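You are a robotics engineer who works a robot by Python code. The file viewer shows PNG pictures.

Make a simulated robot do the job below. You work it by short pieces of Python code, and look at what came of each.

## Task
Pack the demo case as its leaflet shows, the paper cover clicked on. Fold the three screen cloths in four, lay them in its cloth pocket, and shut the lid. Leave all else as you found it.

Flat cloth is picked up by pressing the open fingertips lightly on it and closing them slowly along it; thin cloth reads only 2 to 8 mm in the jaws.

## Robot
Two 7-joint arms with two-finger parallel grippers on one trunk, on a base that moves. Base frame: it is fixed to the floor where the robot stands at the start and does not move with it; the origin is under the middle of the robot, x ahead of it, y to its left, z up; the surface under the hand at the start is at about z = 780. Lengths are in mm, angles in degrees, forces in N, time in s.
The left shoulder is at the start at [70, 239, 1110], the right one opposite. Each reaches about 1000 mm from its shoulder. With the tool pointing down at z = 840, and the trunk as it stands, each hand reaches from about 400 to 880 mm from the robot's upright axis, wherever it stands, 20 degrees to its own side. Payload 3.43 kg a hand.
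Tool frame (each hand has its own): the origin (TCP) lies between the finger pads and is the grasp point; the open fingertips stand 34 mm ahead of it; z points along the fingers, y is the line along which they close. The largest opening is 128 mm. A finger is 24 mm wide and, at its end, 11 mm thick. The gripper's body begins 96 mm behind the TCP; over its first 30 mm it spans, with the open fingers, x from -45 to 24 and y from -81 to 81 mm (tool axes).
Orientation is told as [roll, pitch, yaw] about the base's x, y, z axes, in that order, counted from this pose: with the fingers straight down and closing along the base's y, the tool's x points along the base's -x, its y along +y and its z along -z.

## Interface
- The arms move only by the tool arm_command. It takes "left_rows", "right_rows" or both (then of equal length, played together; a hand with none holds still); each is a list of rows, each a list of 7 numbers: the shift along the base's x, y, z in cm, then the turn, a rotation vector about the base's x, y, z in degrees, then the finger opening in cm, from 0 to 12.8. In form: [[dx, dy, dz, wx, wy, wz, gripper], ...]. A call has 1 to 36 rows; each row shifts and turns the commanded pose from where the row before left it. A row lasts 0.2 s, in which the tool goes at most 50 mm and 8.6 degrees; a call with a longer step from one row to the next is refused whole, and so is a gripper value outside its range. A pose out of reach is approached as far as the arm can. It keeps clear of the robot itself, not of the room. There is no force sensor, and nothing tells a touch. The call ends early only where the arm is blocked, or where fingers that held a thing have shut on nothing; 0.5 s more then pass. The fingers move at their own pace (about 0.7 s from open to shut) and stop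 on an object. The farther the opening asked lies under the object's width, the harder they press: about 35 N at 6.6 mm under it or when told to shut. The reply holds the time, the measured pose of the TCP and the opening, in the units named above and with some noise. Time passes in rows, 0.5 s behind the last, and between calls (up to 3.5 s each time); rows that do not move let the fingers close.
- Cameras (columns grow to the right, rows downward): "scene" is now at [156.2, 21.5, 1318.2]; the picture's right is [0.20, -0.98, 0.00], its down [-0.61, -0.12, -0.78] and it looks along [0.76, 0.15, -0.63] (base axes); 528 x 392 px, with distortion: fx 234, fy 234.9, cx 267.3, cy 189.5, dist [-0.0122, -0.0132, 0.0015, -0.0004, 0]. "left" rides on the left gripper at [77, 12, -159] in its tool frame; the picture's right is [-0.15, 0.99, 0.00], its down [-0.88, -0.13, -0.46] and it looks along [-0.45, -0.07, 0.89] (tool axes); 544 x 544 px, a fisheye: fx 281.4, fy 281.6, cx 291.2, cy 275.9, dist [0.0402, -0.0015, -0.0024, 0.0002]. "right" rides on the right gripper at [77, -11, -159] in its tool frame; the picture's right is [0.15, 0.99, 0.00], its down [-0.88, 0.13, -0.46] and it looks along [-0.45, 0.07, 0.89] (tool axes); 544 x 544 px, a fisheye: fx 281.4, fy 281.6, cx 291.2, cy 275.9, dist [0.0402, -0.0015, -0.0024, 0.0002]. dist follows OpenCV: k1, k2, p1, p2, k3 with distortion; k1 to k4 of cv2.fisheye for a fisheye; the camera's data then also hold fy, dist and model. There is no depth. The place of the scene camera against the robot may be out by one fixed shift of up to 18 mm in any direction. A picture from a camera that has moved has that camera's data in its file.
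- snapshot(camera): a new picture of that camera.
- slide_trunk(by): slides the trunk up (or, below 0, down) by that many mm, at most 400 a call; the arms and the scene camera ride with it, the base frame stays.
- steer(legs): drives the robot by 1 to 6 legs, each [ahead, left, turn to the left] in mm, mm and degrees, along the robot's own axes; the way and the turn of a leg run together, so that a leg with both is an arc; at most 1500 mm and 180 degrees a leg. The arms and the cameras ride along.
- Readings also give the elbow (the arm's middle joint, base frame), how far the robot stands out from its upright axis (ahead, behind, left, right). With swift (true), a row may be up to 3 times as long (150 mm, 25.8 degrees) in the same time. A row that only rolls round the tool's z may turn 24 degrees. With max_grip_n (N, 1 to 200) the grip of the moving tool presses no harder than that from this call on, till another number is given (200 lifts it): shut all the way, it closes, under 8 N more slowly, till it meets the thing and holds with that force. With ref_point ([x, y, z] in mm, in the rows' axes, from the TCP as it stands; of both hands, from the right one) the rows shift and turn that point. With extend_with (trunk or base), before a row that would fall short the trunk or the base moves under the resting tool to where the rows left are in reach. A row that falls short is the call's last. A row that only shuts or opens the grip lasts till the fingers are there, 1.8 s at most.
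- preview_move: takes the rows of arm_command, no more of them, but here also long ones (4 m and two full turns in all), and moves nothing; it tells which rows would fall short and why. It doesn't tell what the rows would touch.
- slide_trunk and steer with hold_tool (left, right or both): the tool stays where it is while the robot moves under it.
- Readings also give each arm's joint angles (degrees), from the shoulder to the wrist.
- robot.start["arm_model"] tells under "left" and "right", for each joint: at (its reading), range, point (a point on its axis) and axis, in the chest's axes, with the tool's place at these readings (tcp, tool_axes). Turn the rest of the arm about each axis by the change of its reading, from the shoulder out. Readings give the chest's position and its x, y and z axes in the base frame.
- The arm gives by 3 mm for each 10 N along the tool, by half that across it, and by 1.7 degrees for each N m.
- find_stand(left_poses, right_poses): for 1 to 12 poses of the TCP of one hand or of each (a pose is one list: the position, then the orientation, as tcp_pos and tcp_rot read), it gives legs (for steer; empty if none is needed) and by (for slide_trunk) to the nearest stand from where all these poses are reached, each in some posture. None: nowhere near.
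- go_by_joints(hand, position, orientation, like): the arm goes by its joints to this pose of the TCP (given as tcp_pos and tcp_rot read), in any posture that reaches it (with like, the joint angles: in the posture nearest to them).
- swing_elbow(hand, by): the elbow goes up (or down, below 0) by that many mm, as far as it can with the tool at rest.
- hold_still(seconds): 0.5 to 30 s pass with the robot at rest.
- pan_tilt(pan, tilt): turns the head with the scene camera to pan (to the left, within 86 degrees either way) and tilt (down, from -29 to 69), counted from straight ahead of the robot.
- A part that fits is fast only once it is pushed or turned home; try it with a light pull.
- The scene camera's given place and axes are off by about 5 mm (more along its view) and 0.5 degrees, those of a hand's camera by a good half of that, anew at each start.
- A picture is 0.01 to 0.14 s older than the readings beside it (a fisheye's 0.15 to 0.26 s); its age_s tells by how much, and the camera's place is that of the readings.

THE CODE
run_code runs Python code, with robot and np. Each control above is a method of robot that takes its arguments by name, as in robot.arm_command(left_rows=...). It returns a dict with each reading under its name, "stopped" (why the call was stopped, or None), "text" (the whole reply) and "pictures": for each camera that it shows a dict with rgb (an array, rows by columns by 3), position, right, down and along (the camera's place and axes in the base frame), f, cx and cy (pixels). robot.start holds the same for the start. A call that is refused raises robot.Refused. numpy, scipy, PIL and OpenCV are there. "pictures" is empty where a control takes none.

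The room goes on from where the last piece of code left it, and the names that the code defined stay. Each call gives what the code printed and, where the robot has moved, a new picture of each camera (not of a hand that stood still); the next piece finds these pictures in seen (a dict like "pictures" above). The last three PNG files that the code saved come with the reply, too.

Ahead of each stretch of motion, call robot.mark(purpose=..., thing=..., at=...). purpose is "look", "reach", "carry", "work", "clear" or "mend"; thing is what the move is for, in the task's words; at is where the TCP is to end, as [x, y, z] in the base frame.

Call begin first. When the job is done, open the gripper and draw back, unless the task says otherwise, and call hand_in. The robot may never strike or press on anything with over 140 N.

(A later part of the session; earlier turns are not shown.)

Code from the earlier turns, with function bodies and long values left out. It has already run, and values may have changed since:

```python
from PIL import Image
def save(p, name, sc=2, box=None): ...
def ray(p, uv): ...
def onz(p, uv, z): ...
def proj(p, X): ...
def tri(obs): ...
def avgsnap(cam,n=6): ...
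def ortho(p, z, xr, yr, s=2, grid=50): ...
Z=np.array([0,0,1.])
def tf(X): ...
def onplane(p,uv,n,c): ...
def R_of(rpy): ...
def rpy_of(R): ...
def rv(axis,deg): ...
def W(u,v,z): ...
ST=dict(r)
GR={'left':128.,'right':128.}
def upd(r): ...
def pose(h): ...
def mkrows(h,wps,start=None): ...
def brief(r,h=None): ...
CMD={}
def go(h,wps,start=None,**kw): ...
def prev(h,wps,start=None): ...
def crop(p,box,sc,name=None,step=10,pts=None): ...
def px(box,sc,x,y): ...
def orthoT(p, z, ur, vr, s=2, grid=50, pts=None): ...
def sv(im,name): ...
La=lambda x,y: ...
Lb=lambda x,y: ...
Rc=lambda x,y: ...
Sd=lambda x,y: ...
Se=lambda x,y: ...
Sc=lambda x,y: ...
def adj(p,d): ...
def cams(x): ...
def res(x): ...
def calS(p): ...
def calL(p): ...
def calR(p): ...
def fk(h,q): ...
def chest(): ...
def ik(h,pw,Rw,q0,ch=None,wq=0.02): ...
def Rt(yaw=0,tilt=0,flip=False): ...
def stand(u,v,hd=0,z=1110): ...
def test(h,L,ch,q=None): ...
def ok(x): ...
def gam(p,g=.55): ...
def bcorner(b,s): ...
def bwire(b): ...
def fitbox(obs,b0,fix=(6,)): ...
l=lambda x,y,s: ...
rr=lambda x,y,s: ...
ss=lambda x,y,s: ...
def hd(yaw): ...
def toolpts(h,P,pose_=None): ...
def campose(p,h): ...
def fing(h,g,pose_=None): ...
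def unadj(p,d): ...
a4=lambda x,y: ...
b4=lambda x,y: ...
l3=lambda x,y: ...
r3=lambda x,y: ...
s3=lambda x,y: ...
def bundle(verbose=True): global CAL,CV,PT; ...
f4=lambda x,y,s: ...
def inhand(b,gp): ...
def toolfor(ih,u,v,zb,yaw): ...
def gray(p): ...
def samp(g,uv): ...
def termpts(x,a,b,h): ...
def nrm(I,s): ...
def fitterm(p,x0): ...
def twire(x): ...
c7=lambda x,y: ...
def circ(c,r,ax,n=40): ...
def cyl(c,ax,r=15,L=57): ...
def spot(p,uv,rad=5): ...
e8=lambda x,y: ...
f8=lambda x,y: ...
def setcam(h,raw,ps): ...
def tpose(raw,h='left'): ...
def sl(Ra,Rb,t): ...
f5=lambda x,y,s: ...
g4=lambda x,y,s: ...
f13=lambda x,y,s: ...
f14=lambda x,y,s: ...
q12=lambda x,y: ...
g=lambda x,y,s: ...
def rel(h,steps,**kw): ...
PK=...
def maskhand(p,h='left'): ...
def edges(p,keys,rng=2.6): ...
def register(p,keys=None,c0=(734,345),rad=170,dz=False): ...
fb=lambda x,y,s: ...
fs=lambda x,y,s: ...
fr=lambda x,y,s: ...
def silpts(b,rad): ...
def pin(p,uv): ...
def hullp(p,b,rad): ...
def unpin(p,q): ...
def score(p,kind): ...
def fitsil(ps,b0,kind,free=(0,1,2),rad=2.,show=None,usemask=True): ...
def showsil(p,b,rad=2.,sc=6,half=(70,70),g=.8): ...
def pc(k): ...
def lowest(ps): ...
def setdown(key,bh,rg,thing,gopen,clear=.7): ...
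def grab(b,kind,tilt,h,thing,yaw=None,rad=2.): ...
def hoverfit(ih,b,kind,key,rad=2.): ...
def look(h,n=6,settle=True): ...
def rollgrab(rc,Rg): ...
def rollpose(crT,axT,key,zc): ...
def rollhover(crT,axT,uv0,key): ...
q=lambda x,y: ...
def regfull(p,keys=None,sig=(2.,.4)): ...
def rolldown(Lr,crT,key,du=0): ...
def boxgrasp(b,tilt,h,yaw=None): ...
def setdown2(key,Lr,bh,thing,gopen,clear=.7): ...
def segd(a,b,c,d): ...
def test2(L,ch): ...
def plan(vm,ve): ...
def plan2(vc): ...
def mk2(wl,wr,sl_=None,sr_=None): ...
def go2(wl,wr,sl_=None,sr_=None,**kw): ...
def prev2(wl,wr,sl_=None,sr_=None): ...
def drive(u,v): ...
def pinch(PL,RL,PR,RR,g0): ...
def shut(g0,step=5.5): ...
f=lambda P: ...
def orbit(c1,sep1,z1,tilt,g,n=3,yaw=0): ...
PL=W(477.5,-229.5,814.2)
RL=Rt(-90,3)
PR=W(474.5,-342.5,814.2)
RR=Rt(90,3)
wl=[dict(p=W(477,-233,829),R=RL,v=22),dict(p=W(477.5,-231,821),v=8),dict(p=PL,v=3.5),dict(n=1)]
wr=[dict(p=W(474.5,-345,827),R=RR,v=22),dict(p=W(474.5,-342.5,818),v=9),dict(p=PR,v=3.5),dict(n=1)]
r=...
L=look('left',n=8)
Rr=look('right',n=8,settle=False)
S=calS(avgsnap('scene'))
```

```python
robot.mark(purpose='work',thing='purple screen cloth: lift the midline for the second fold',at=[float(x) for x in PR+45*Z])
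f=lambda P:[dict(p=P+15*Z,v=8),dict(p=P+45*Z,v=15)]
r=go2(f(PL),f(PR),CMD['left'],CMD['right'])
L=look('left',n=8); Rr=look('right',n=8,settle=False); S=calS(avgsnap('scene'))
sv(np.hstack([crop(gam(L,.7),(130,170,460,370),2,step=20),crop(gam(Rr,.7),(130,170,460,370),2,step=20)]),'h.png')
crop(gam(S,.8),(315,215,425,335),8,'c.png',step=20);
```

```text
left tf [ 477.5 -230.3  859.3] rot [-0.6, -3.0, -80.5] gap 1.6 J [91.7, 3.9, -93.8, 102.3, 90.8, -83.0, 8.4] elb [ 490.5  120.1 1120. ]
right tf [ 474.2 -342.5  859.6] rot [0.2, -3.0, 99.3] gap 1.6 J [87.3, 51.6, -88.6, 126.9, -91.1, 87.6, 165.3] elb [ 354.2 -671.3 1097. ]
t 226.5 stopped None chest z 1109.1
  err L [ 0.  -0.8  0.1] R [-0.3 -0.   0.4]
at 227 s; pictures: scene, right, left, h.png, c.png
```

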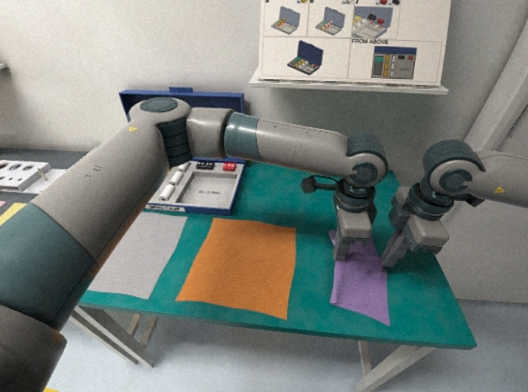

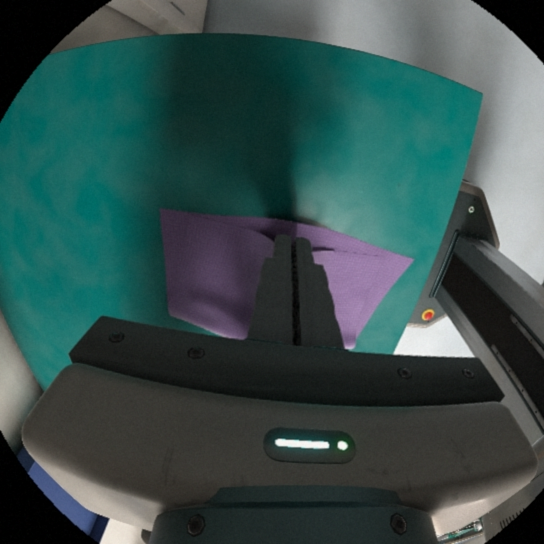

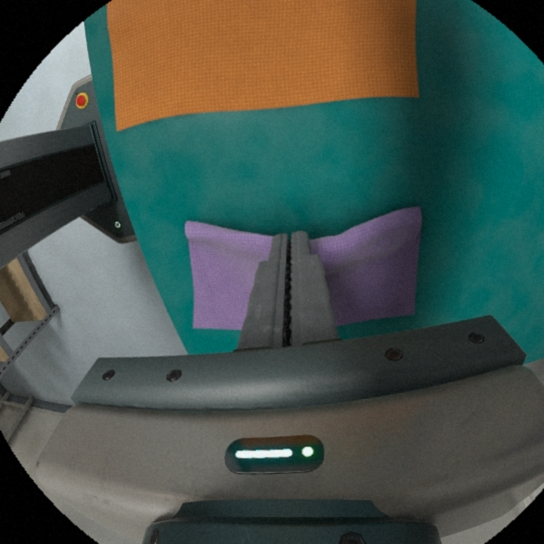

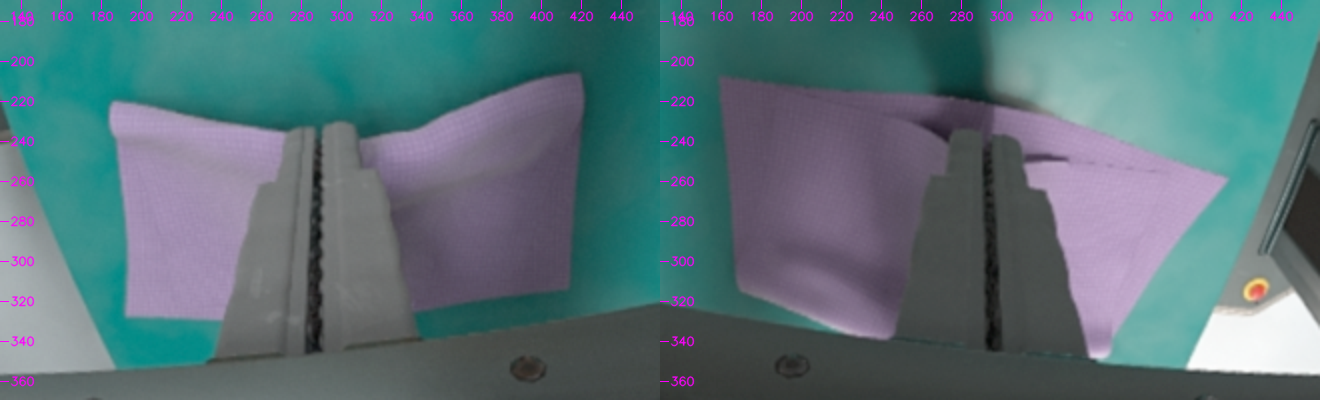

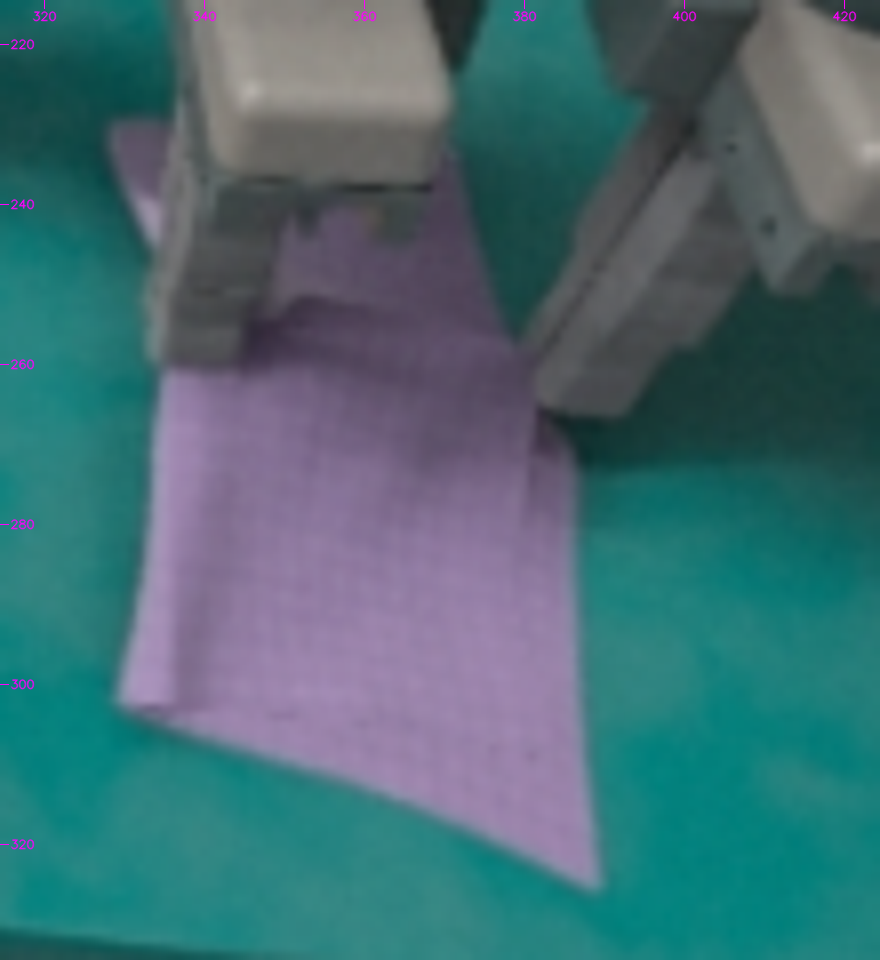

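```python
Rr=look('right',n=14,settle=False); S=calS(avgsnap('scene',14)); L=look('left',n=14,settle=False)
crop(gam(Rr,.7),(220,190,370,290),8,'b.png',step=10);
crop(gam(S,.7),(360,240,410,300),16,'c.png',step=5);
print(tf(Rr['position']),tf(S['position']),tf(L['position']))
```

```text
[ 484.  -428.5 1015.3] [ 143.4  -97.2 1307.7] [ 489.9 -147.8 1010.3]
at 227 s; pictures: b.png, c.png
```

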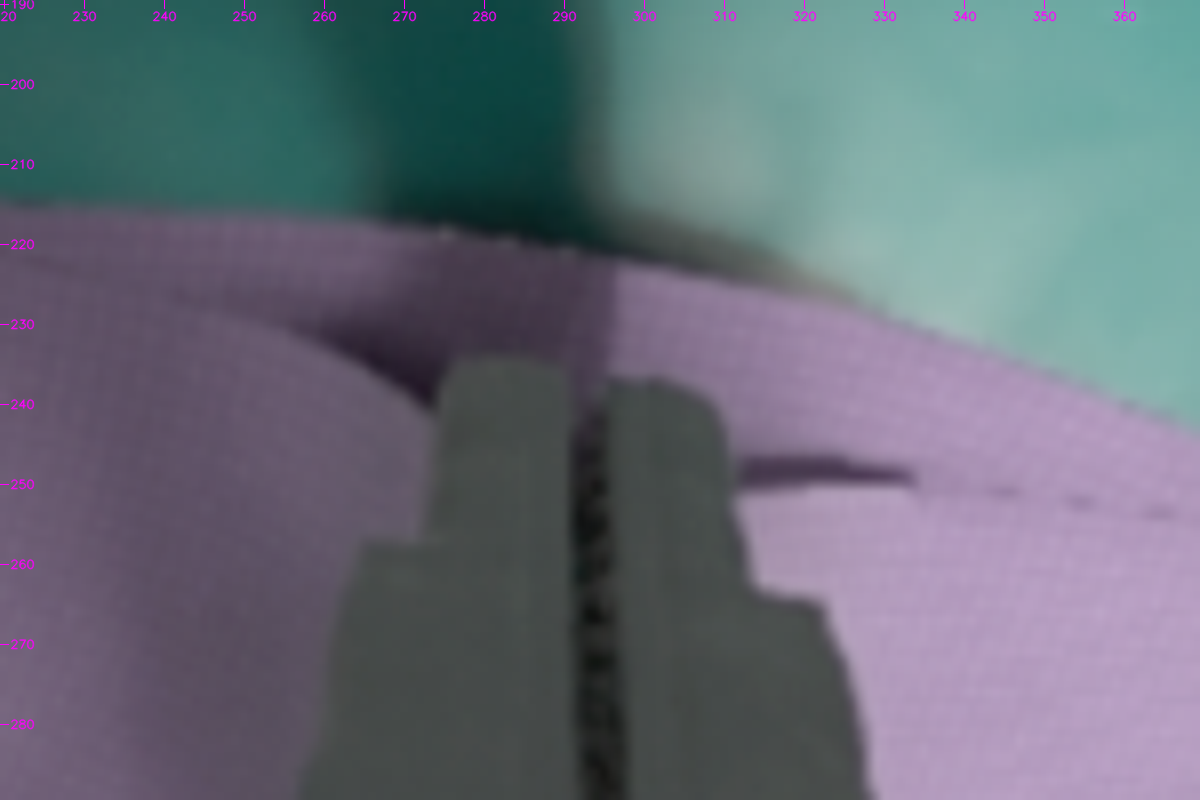

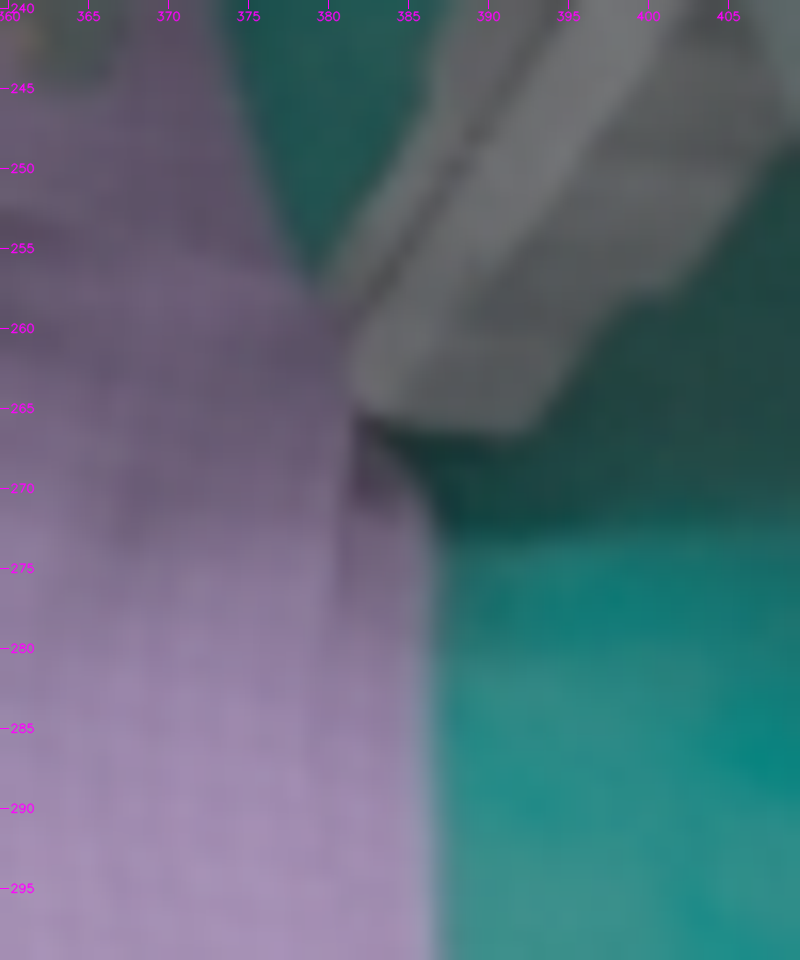

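```python
def curve3d(pa,ca,pb,cb,n=200):
    ca=np.array(ca,float); cb=np.array(cb,float)
    t=np.r_[0,np.cumsum(np.linalg.norm(np.diff(cb,axis=0),axis=1))]; tt=np.linspace(0,t[-1],n); C=np.c_[np.interp(tt,t,cb[:,0]),np.interp(tt,t,cb[:,1])]
    out=[]
    for a in ca:
        res=[tri([(pa,a),(pb,c)]) for c in C]; e=np.array([sum(x[1]) for x in res]); k=int(np.argmin(e)); out.append(res[k][0])
        print(a,'->',tf(res[k][0]).round(1),res[k][1],C[k].round(0))
    return np.array(out)
edgeR=[(159,207.5),(220,214.5),(250,215.7),(270,217.5),(290,220.5),(310,224),(325,227.5),(345,234.5),(370,243.5),(414,258)]
edgeS=[(389.5,325.5),(386.8,298),(386.3,288),(386.5,280),(387,274),(385.8,270),(383.5,267),(378.3,257),(375.5,250),(373,242)]
_=curve3d(S,edgeS,Rr,edgeR)
```

```text
[389.5 325.5] -> [ 353.5 -332.7  775.4] [0.2, 0.2] [408. 256.]
[386.8 298. ] -> [ 412.  -341.9  776.8] [0.0, 0.0] [355. 238.]
[386.3 288. ] -> [ 435.6 -346.5  777.8] [0.0, 0.0] [332. 230.]
[386.5 280. ] -> [ 453.9 -350.2  782. ] [0.1, 0.1] [313. 225.]
[387. 274.] -> [ 466.  -352.7  788.3] [0.0, 0.0] [300. 222.]
[385.8 270. ] -> [ 477.1 -352.8  787.7] [0.0, 0.0] [287. 220.]
[383.5 267. ] -> [ 488.1 -351.5  783. ] [0.2, 0.2] [274. 218.]
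[378.3 257. ] -> [ 519.9 -348.1  777.8] [0.0, 0.0] [239. 215.]
[375.5 250. ] -> [ 541.8 -346.3  776.9] [0.2, 0.2] [215. 214.]
[373. 242.] -> [ 569.4 -346.2  775.5] [0.1, 0.1] [186. 211.]
at 227 s; pictures: none, as the robot has not moved
```

```python
sv(np.hstack([orthoT(gam(L,.8),782,(320,640),(-390,-190),3.2,20),orthoT(gam(Rr,.8),782,(320,640),(-390,-190),3.2,20)]),'a.png')
```

```text
at 227 s; pictures: a.png
```

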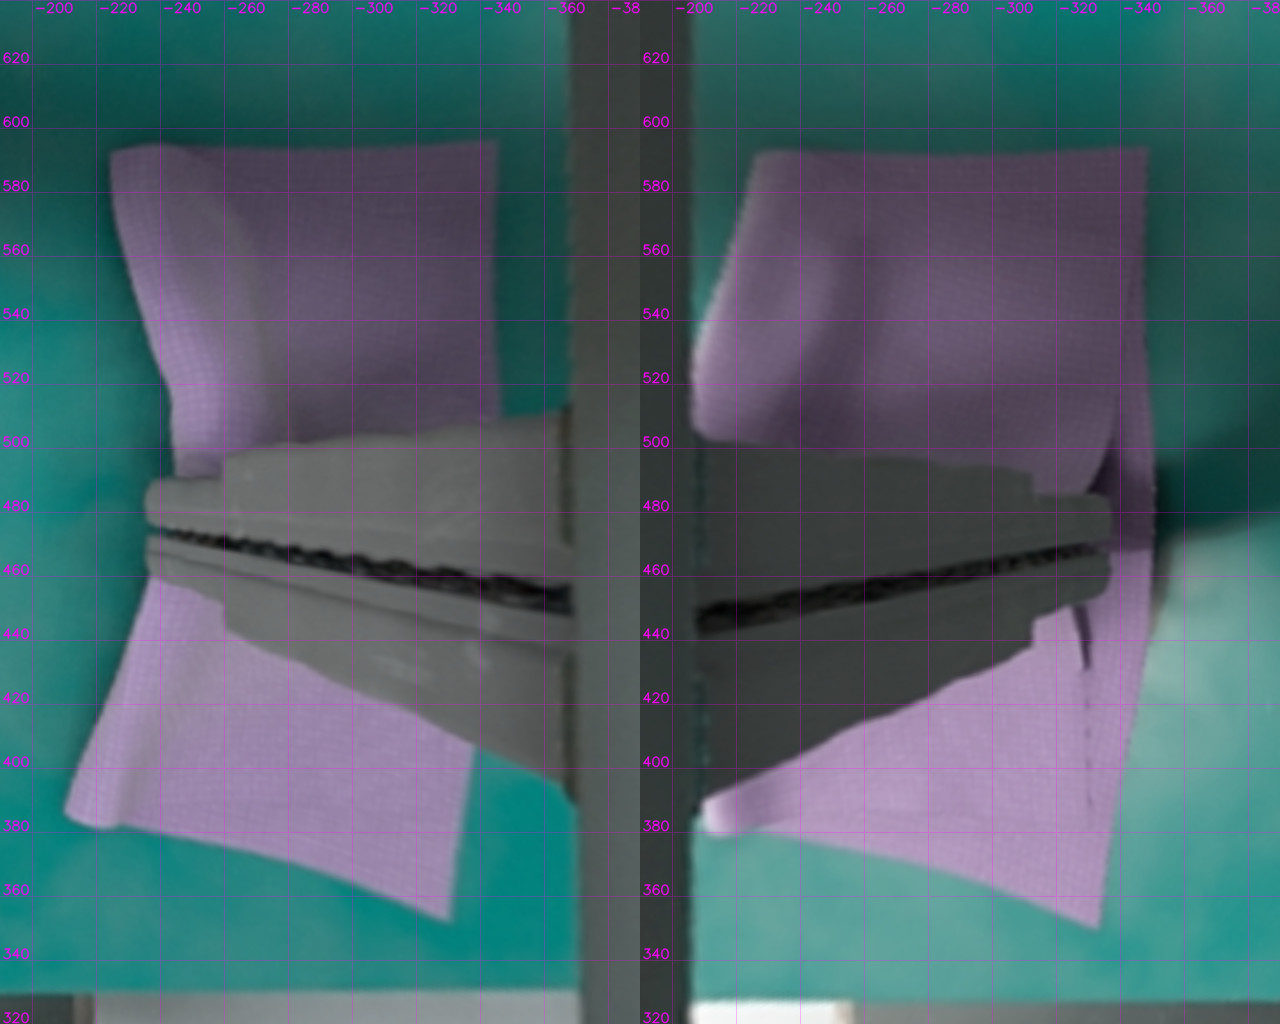

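```python
PR=W(473,-346,813.8); RR=Rt(90,0)
robot.mark(purpose='mend',thing='purple screen cloth: take the lower layer at its free edge',at=[float(x) for x in PR])
wr=[dict(p=W(474,-344,850),g=30,v=10),dict(p=W(473,-349,838),R=Rt(90,1),g=50,v=8),dict(p=W(473,-347,822),R=RR,v=10),dict(p=PR,v=4),dict(n=1)]
r=go('right',wr,CMD['right'])
Rr=look('right',n=10); S=calS(avgsnap('scene'))
crop(gam(Rr,.7),(190,200,400,320),5,'b.png',step=10);
crop(gam(S,.8),(315,215,425,335),8,'c.png',step=20);
sv(orthoT(gam(Rr,.8),782,(320,640),(-390,-190),3.2,20),'a.png')
```

```text
right tf [ 472.5 -345.9  815.6] rot [0.0, 0.3, 99.2] gap 49.6 J [84.3, 50.0, -92.7, 126.6, -97.5, 86.8, 167.0] elb [ 360.6 -663.2 1079. ]
t 228.8 stopped None chest z 1109.9
  err [-0.5  0.1  1.8] ang 0.3
at 229 s; pictures: scene, right, b.png, c.png, a.png
```

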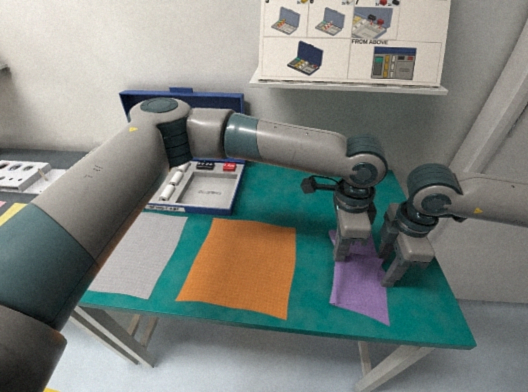

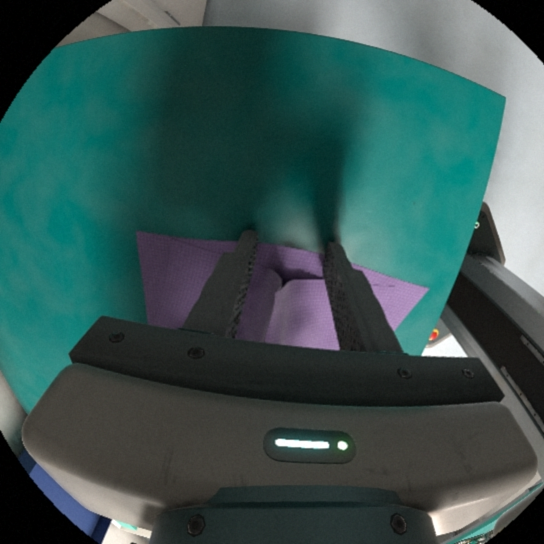

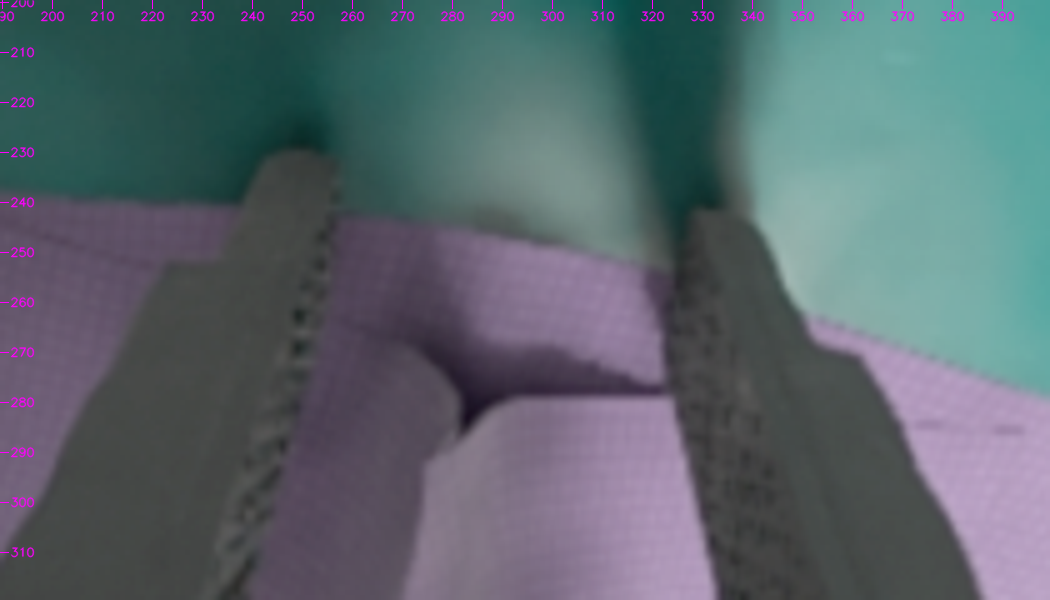

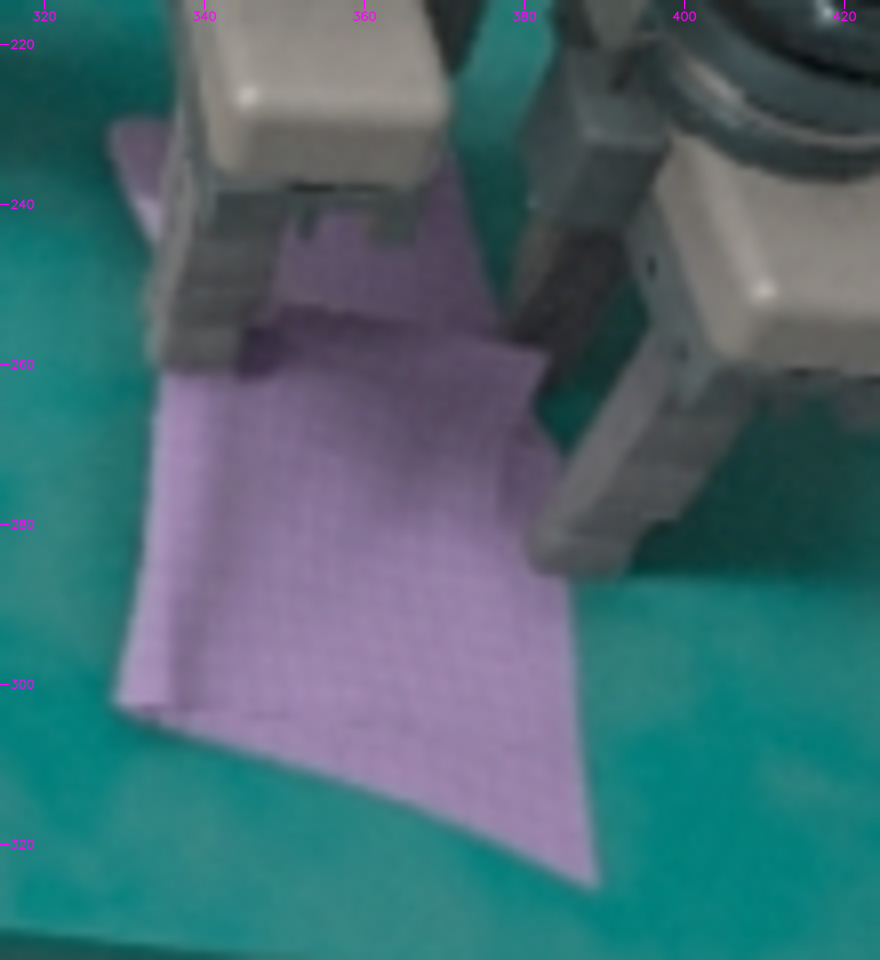

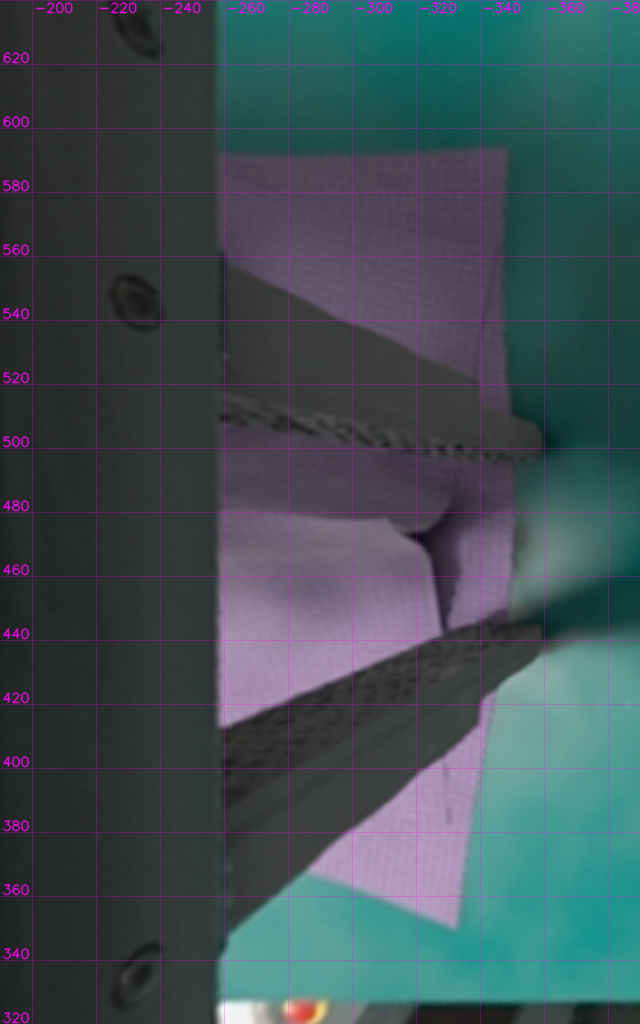

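```python
def shut1(h,g0,step=5.5):
    gs=list(np.arange(g0-step,11,-step))+[0]
    r=upd(robot.arm_command(**{h+'_rows':[[0,0,0,0,0,0,float(g)/10] for g in gs]})); GR[h]=0; brief(r,h); return r
r=shut1('right',50)
Rr=look('right',n=10); S=calS(avgsnap('scene'))
crop(gam(Rr,.7),(190,200,400,320),5,'b.png',step=10);
crop(gam(S,.8),(315,215,425,335),8,'c.png',step=20);
sv(orthoT(gam(Rr,.8),782,(320,640),(-390,-190),3.2,20),'a.png')
```

```text
right tf [ 472.6 -345.4  815.3] rot [0.0, 0.1, 99.3] gap 2.4 J [84.2, 50.1, -92.6, 126.6, -97.5, 86.6, 166.9] elb [ 360.6 -663.2 1078. ]
t 237.3 stopped None chest z 1109.8
at 238 s; pictures: scene, right, b.png, c.png, a.png
```

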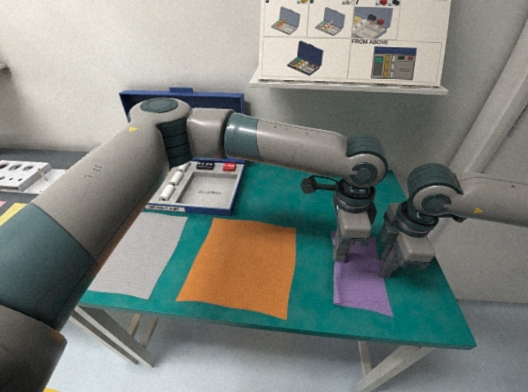

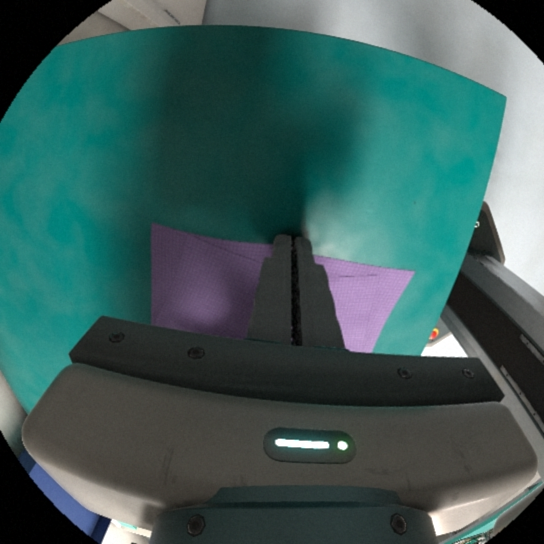

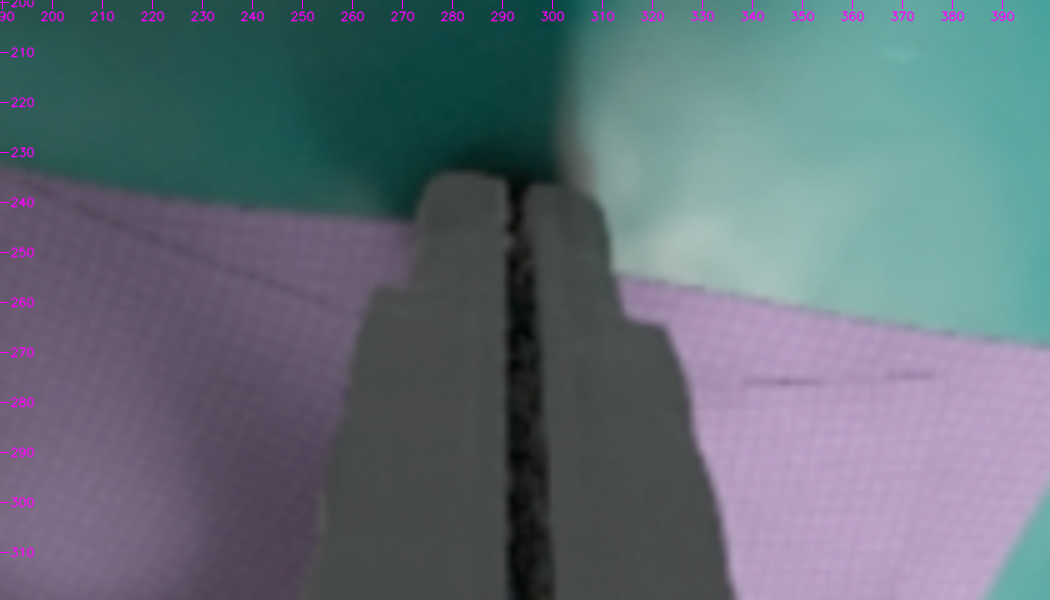

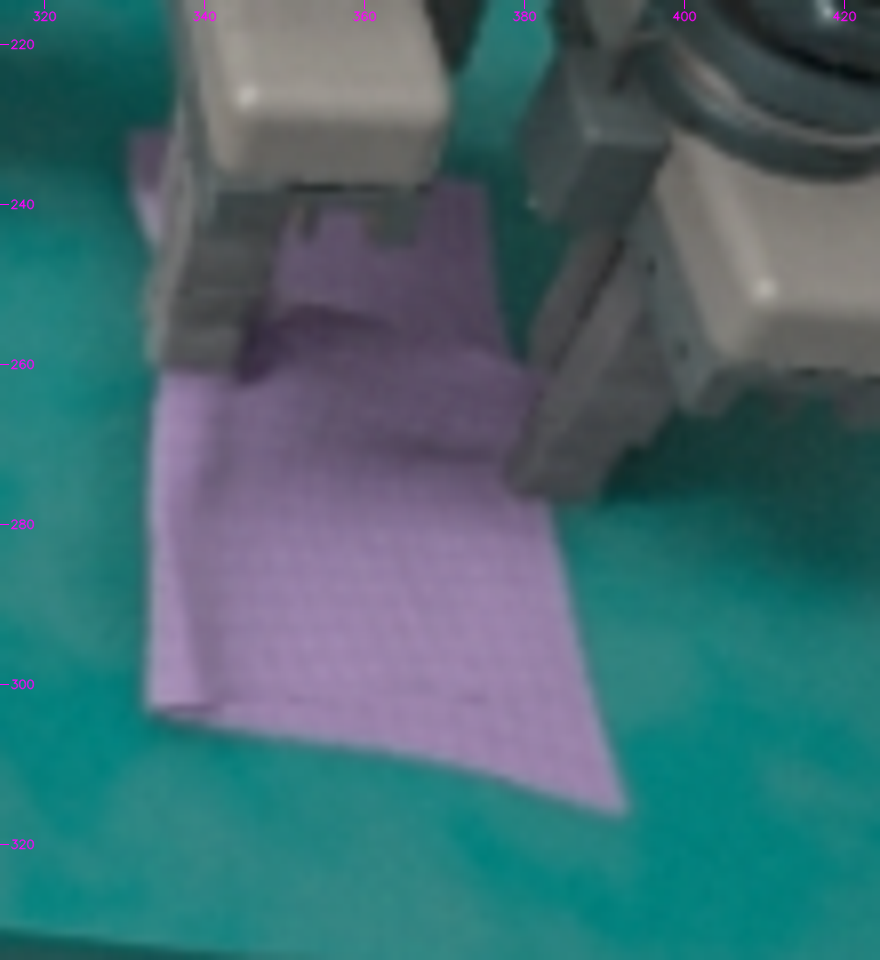

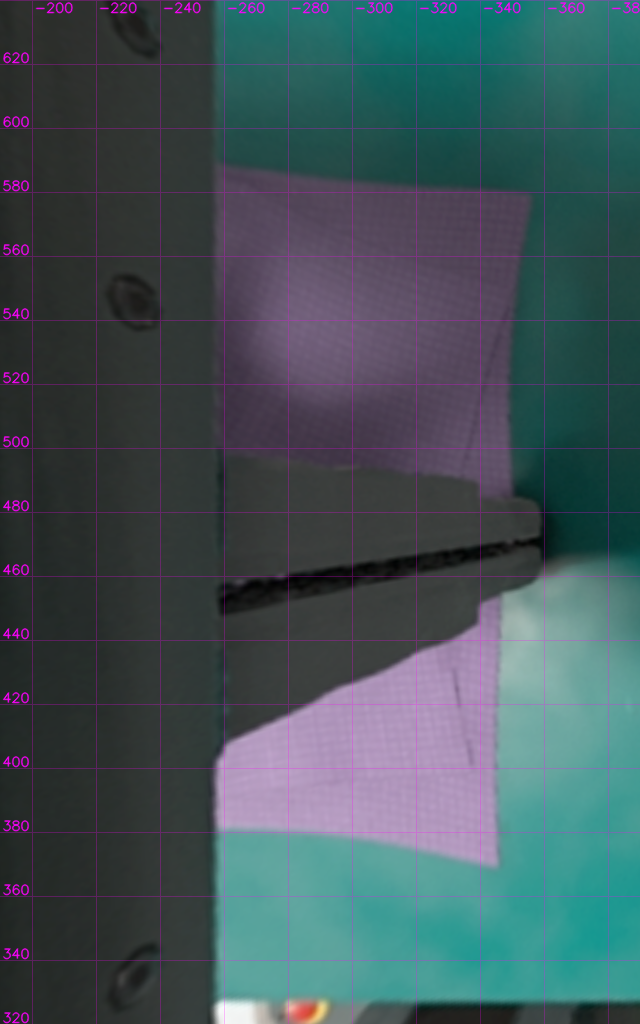

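```python
PL2=W(477,-230,955); PR2=W(475,-344.5,955)
robot.mark(purpose='work',thing='purple screen cloth: lift the midline for the second fold',at=[float(x) for x in PR2])
wl=[dict(n=1),dict(p=W(477.5,-229.5,865),v=15),dict(p=W(477,-230,905),v=15),dict(p=PL2,v=15)]
wr=[dict(p=PR+12*Z,v=8),dict(p=W(474,-345,862),R=Rt(90,2),v=15),dict(p=W(475,-344.5,905),v=15),dict(p=PR2,v=15)]
r=go2(wl,wr,CMD['left'],CMD['right'])
L=look('left',n=8); Rr=look('right',n=8,settle=False); S=calS(avgsnap('scene'))
sv(np.hstack([crop(gam(L,.7),(190,170,400,370),3,step=20),crop(gam(Rr,.7),(190,170,400,370),3,step=20)]),'h.png')
crop(gam(S,.8),(320,190,440,310),8,'c.png',step=20);
```

```text
left tf [ 477.  -230.7  955. ] rot [-0.5, -3.0, -80.5] gap 1.6 J [98.7, 4.0, -87.0, 101.1, 99.1, -88.8, 7.6] elb [ 485.6  120.9 1177. ]
right tf [ 474.5 -344.2  955.5] rot [0.1, -1.8, 99.3] gap 2.4 J [97.2, 50.5, -84.4, 125.4, -79.4, 94.7, 165.7] elb [ 357.2 -665.7 1151. ]
t 240.7 stopped None chest z 1109.8
  err L [ 0.  -0.7  0. ] R [-0.5  0.3  0.5]
at 242 s; pictures: scene, right, left, h.png, c.png
```

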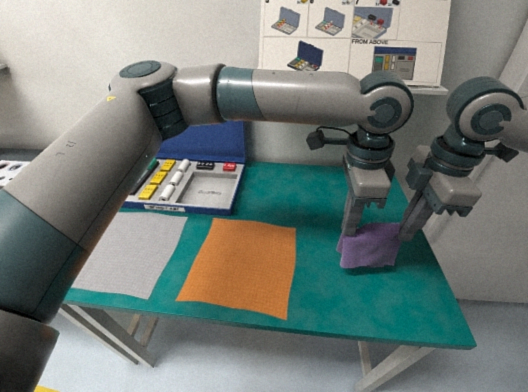

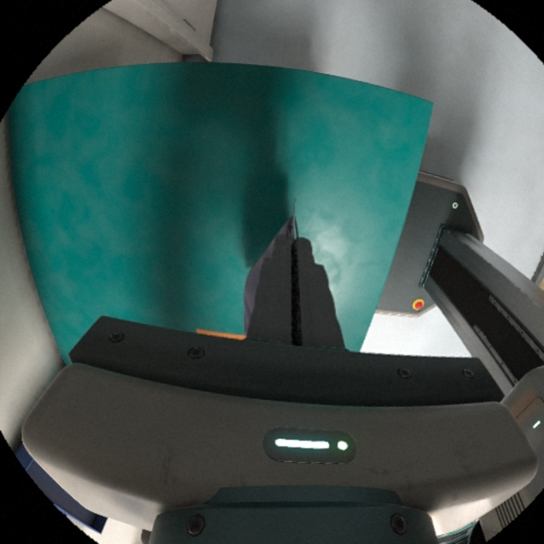

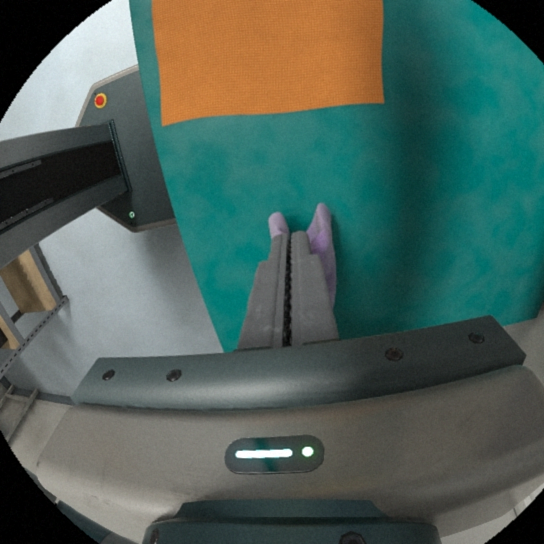

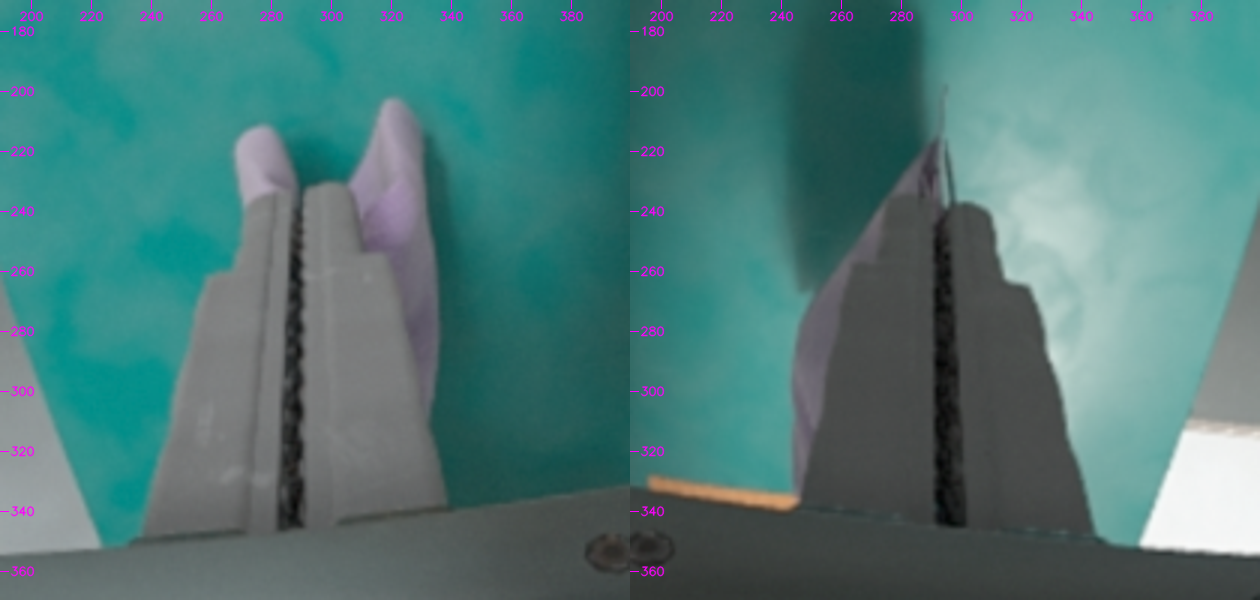

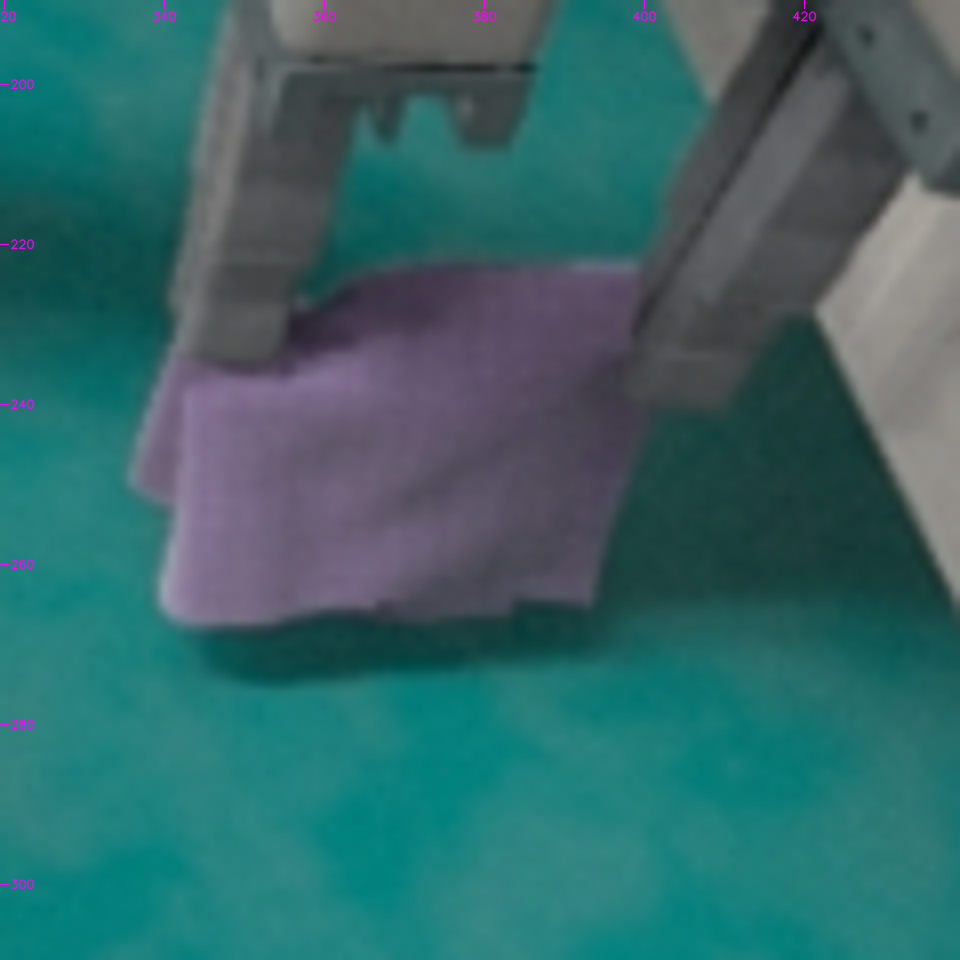

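```python
for nm,o in dict(near=[(L,(276,213)),(S,(341,266))],far=[(L,(321,204)),(S,(336.5,250))],free=[(Rr,(295,198)),(S,(393.3,265.3))]).items():
    X,e=tri(o); print(nm,tf(X).round(1),e)
print({k:ST[k] for k in ST if 'chest' in k or 'stands' in k or 'heading' in k})
```

```text
near [ 459.5 -236.7  815.1] [0.4, 0.4]
far [ 508.8 -234.2  807.9] [0.7, 0.7]
free [ 471.7 -360.   817.8] [1.0, 1.0]
{'robot x, y, heading': [7.4, -116.1, 9.2], 'stands out': [570.0, 300.0, 310.0, 620.0], 'chest position': [15.1, -117.6, 1109.8], 'chest axes': [[0.9868, 0.1619, -0.0042], [-0.1619, 0.9868, 0.0015], [0.0043, -0.0008, 1.0]]}
at 242 s; pictures: none, as the robot has not moved
```

```python
def shelfd(P,Rw,pw):
    "distance from forearm segment, wrist and camera to the shelf box"
    lo=np.array([715,-440,1136]); hi=np.array([950,8,1500])
    d=lambda X: np.linalg.norm(np.maximum(0,np.maximum(lo-tf(X),tf(X)-hi)))
    fa=min(d(P[3]+(P[5]-P[3])*t) for t in np.linspace(0,1,21))
    cam=pw+Rw@np.array([77,0,-159.])
    return round(fa),round(d(P[5])),round(d(cam))
ch=stand(-10,205); ql=np.array(ST['left_joint angles'],float); qr=np.array(ST['right_joint angles'],float)
for ut,zt in [(560,921),(610,908),(652,884),(700,843),(742,806),(752,797),(764,845),(700,900),(600,930)]:
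    pl=W(ut+1,225,zt+34); pr=W(ut-1,110.5,zt+34)
    ql,el,Pl=ik('left',pl,Rt(-90,3),ql,ch); qr,er,Pr=ik('right',pr,Rt(90,2),qr,ch)
    print(ut,zt,'L %.0f'%el,ql.round(0),'R %.0f'%er,qr.round(0),tf(Pr[3]).round(0),shelfd(Pr,Rt(90,2),pr))
```

```text
560 921 L 0 [ 97.  20. -88. 100.  98. -91. -10.] R 0 [ 96.  29. -86. 105. -82.  93. 166.] [ 447. -215. 1156.] (179, 182, 159)
610 908 L 0 [ 96.  18. -89.  90.  97. -90. -18.] R 0 [ 95.  27. -87.  95. -84.  93. 158.] [ 455. -197. 1148.] (137, 142, 114)
652 884 L 0 [ 94.  16. -90.  80.  95. -89. -25.] R 0 [ 93.  24. -88.  86. -86.  91. 152.] [ 464. -179. 1134.] (106, 114, 91)
700 843 L 0 [ 91.  12. -91.  68.  93. -87. -34.] R 0 [ 90.  20. -90.  74. -89.  89. 144.] [ 474. -150. 1112.] (79, 98, 106)
742 806 L 0 [ 88.   6. -92.  53.  92. -85. -44.] R 0 [ 87.  15. -91.  60. -90.  86. 135.] [ 481. -114. 1091.] (79, 112, 141)
752 797 L 0 [ 87.   5. -92.  49.  92. -84. -46.] R 0 [ 87.  13. -91.  56. -90.  86. 133.] [ 483. -103. 1086.] (83, 117, 150)
764 845 L 0 [ 90.   3. -91.  44.  93. -88. -49.] R 0 [ 90.  12. -90.  52. -88.  89. 130.] [ 485.  -91. 1113.] (55, 97, 103)
700 900 L 0 [ 95.  11. -89.  67.  96. -91. -34.] R 0 [ 94.  20. -88.  73. -86.  93. 143.] [ 473. -148. 1143.] (76, 96, 52)
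600 930 L 0 [ 98.  18. -88.  91.  99. -91. -17.] R 0 [ 97.  27. -87.  96. -82.  94. 160.] [ 453. -200. 1162.] (145, 149, 119)
at 242 s; pictures: none, as the robot has not moved
```

```python
for cv in (205,235,260):
    ch=stand(-10,cv); ql=np.array(ST['left_joint angles'],float); qr=np.array(ST['right_joint angles'],float)
    print('stand',cv)
    for ut,zt in [(652,884),(742,806),(764,835),(700,870)]:
        pl=W(ut+1,225,zt+34); pr=W(ut-1,110.5,zt+34)
        ql,el,Pl=ik('left',pl,Rt(-90,3),ql,ch); qr,er,Pr=ik('right',pr,Rt(90,2),qr,ch)
        print(' ',ut,zt,'L %.0f'%el,ql.round(0),'R %.0f'%er,qr.round(0),tf(Pr[3]).round(0),shelfd(Pr,Rt(90,2),pr))
    vc=cv-175
    test2([('or',W(369,7,814),Rt(-2.5),W(591,-5,814),Rt(177.5)),('orup',W(369,vc+70,945),Rt(-2.5),W(591,vc+60,945),Rt(177.5)),('lay',W(369,vc-55,820),Rt(0),W(591,vc-55,820),Rt(180)),
           ('side',W(478,vc+57,814),Rt(-90,3),W(478,vc-57,814),Rt(90,0)),('grey',W(369,320,814),Rt(0),W(589,320,814),Rt(180)),('greyup',W(369,320,945),Rt(0),W(589,320,945),Rt(180))],ch)
```

```text
stand 205
  652 884 L 0 [ 94.  16. -90.  80.  95. -89. -25.] R 0 [ 93.  24. -89.  86. -86.  91. 152.] [ 464. -179. 1134.] (106, 114, 91)
  742 806 L 0 [ 88.   6. -93.  53.  92. -84. -44.] R 0 [ 87.  15. -91.  60. -90.  86. 135.] [ 481. -114. 1092.] (79, 112, 141)
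  764 835 L 0 [ 90.   3. -92.  44.  94. -87. -49.] R 0 [ 89.  12. -90.  52. -89.  88. 130.] [ 485.  -91. 1107.] (59, 99, 113)
  700 870 L 0 [ 93.  12. -91.  67.  95. -88. -34.] R 0 [ 92.  20. -89.  73. -87.  90. 144.] [ 473. -149. 1127.] (75, 96, 80)
or | L 0 [ 85. -11. -96. 102.  85. -86. 111.] [ 472.  328. 1077.] | R 0 [ 87.  40. -96. 102. -93.  83.  65.] [ 408. -286. 1093.] | fore 193
orup | L 0 [ 96.   1. -84. 116.  98. -92. 113.] [ 485.  417. 1162.] | R 0 [ 98.  29. -91.  99. -82.  92.  73.] [ 446. -215. 1165.] | fore 205
lay | L 0 [ 87. -15. -96.  96.  86. -85. 112.] [ 463.  299. 1085.] | R 0 [ 88.  42. -97. 103. -93.  83.  60.] [ 398. -299. 1099.] | fore 182
side | L 0 [ 88.   3. -97. 100.  87. -80.   7.] [ 489.  434. 1094.] | R 0 [ 85.  50. -94. 124. -97.  85. 165.] [ 359. -342. 1081.] | fore 126
grey | L 0 [ 84.  33. -96. 139.  80. -88. 106.] [ 433.  652. 1068.] | R 0 [ 85.  -0. -93.  77. -94.  86.  78.] [ 486.   -1. 1076.] | fore 210
greyup | L 0 [ 98.  33. -84. 139. 102. -91. 106.] [ 431.  652. 1166.] | R 0 [ 95.  -0. -87.  77. -85.  94.  78.] [ 486.   -1. 1153.] | fore 209
stand 235
  652 884 L 0 [ 94.  12. -90.  77.  95. -89. -24.] R 0 [ 93.  27. -88.  87. -86.  91. 150.] [ 455. -172. 1134.] (107, 114, 91)
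  742 806 L 0 [ 88.   2. -93.  49.  93. -84. -44.] R 0 [ 87.  18. -91.  62. -90.  86. 134.] [ 476. -108. 1092.] (81, 112, 141)
  764 835 L 0 [ 90.  -2. -92.  39.  94. -87. -50.] R 0 [ 89.  15. -90.  54. -89.  88. 129.] [ 482.  -85. 1107.] (61, 99, 113)
  700 870 L 0 [ 93.   8. -91.  64.  95. -88. -34.] R 0 [ 92.  23. -89.  75. -87.  91. 142.] [ 466. -143. 1127.] (77, 96, 80)
or | L 0 [ 86. -15. -96.  96.  86. -85. 109.] [ 463.  330. 1082.] | R 0 [ 88.  43. -96. 102. -93.  83.  62.] [ 393. -276. 1094.] | fore 187
orup | L 0 [ 97.   1. -85. 116.  99. -91. 113.] [ 484.  448. 1169.] | R 0 [ 98.  29. -91.  99. -82.  92.  73.] [ 446. -185. 1167.] | fore 205
lay | L 0 [ 87. -15. -96.  96.  87. -84. 112.] [ 463.  328. 1090.] | R 0 [ 89.  42. -97. 103. -92.  83.  60.] [ 398. -269. 1100.] | fore 182
side | L 0 [ 89.   3. -98. 100.  87. -79.   7.] [ 489.  464. 1097.] | R 0 [ 85.  50. -94. 124. -97.  85. 165.] [ 359. -312. 1083.] | fore 126
grey | L 0 [ 84.  28. -96. 137.  80. -88. 109.] [ 450.  648. 1070.] | R 0 [ 86.   4. -94.  82. -93.  86.  78.] [ 488.   -1. 1078.] | fore 210
greyup | L 0 [ 98.  28. -85. 137. 101. -91. 109.] [ 447.  649. 1168.] | R 0 [ 95.   4. -87.  81. -85.  94.  78.] [ 487.   -1. 1155.] | fore 210
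stand 260
  652 884 L 0 [ 94.   9. -90.  75.  95. -89. -24.] R 0 [ 93.  30. -88.  88. -86.  92. 148.] [ 446. -166. 1133.] (108, 114, 91)
  742 806 L 0 [ 88.  -1. -93.  45.  93. -85. -44.] R 0 [ 87.  21. -91.  63. -90.  86. 132.] [ 471. -101. 1092.] (82, 112, 141)
  764 835 L 0 [ 90.  -6. -92.  33.  94. -87. -51.] R 0 [ 89.  18. -90.  56. -89.  88. 128.] [ 478.  -79. 1107.] (62, 99, 113)
  700 870 L 0 [ 93.   5. -91.  61.  95. -88. -33.] R 0 [ 92.  26. -89.  76. -87.  91. 140.] [ 460. -136. 1126.] (78, 96, 80)
or | L 0 [ 87. -18. -97.  92.  87. -84. 108.] [ 455.  332. 1087.] | R 0 [ 88.  46. -96. 102. -93.  83.  59.] [ 380. -266. 1095.] | fore 181
orup | L 0 [ 98.   1. -86. 116.  99. -90. 113.] [ 484.  473. 1174.] | R 0 [ 98.  29. -92.  99. -82.  91.  72.] [ 445. -160. 1168.] | fore 205
lay | L 0 [ 88. -16. -97.  96.  88. -84. 112.] [ 463.  352. 1095.] | R 0 [ 89.  42. -97. 103. -92.  83.  60.] [ 398. -244. 1101.] | fore 182
side | L 0 [ 89.   3. -99. 100.  87. -79.   8.] [ 489.  488. 1101.] | R 0 [ 85.  50. -95. 124. -97.  85. 165.] [ 359. -287. 1084.] | fore 126
grey | L 0 [ 85.  24. -97. 135.  81. -87. 111.] [ 462.  644. 1073.] | R 0 [ 86.   7. -94.  85. -93.  85.  78.] [ 487.   -1. 1080.] | fore 210
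greyup | L 0 [ 98.  24. -85. 135. 101. -91. 111.] [ 458.  646. 1171.] | R 0 [ 96.   7. -88.  85. -84.  94.  78.] [ 486.   -1. 1157.] | fore 210
at 242 s; pictures: none, as the robot has not moved
```

```python
robot.mark(purpose='carry',thing='purple screen cloth to the cloth pocket',at=[float(x) for x in W(752,110,831)])
r=drive(-10,210); brief(r)
S=calS(avgsnap('scene')); L=look('left',n=8); Rr=look('right',n=8,settle=False)
sv(np.array(Image.fromarray(S['rgb']).resize((1056,784),Image.BICUBIC)),'s.png')
print(PK)
```

```text
base [-12.5 204.9   0. ] 9.3 None
left tf [477.1  90.9 954.5] rot [-0.5, -2.8, -80.4] gap 1.6 J [98.7, 3.9, -87.0, 101.0, 99.1, -88.8, 7.6] elb [ 485.1  443.1 1177. ]
right tf [475.  -22.9 954.9] rot [0.2, -1.9, 99.4] gap 2.4 J [97.2, 50.7, -84.4, 125.4, -79.4, 94.7, 165.6] elb [ 357.7 -343.6 1150. ]
t 244.4 stopped None chest z 1109.8
{'b1': [628.6398602047951, 692.9766571264198, 326.21168773132405, 364.9030706723097], 'b2': [702.319027864268, 766.4567090362344, 326.3608261573081, 365.0396079681491], 'b3': [775.8856350981596, 839.80733693661, 326.56415724881145, 365.2559492273748], 'r1': [631.601374910883, 690.6470130238473, 266.4325450023917, 299.0963779550832], 'r2': [705.0272899173137, 764.1088512224678, 266.6036880026872, 299.2816598149642], 'r3': [778.6585005341801, 837.541686228921, 266.814411538788, 299.3122937837179], 'ad': [803.0967816219717, 839.3080857471048, 174.40304824677244, 238.1183586095055], 'lan': [803.6342484285805, 839.7991986310956, 93.86143629250738, 139.270702282733], 'cloth': [626.8549634410823, 789.5155052716171, 79.49329378926556, 242.94201345704863]}
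at 245 s; pictures: scene, right, left, s.png
```

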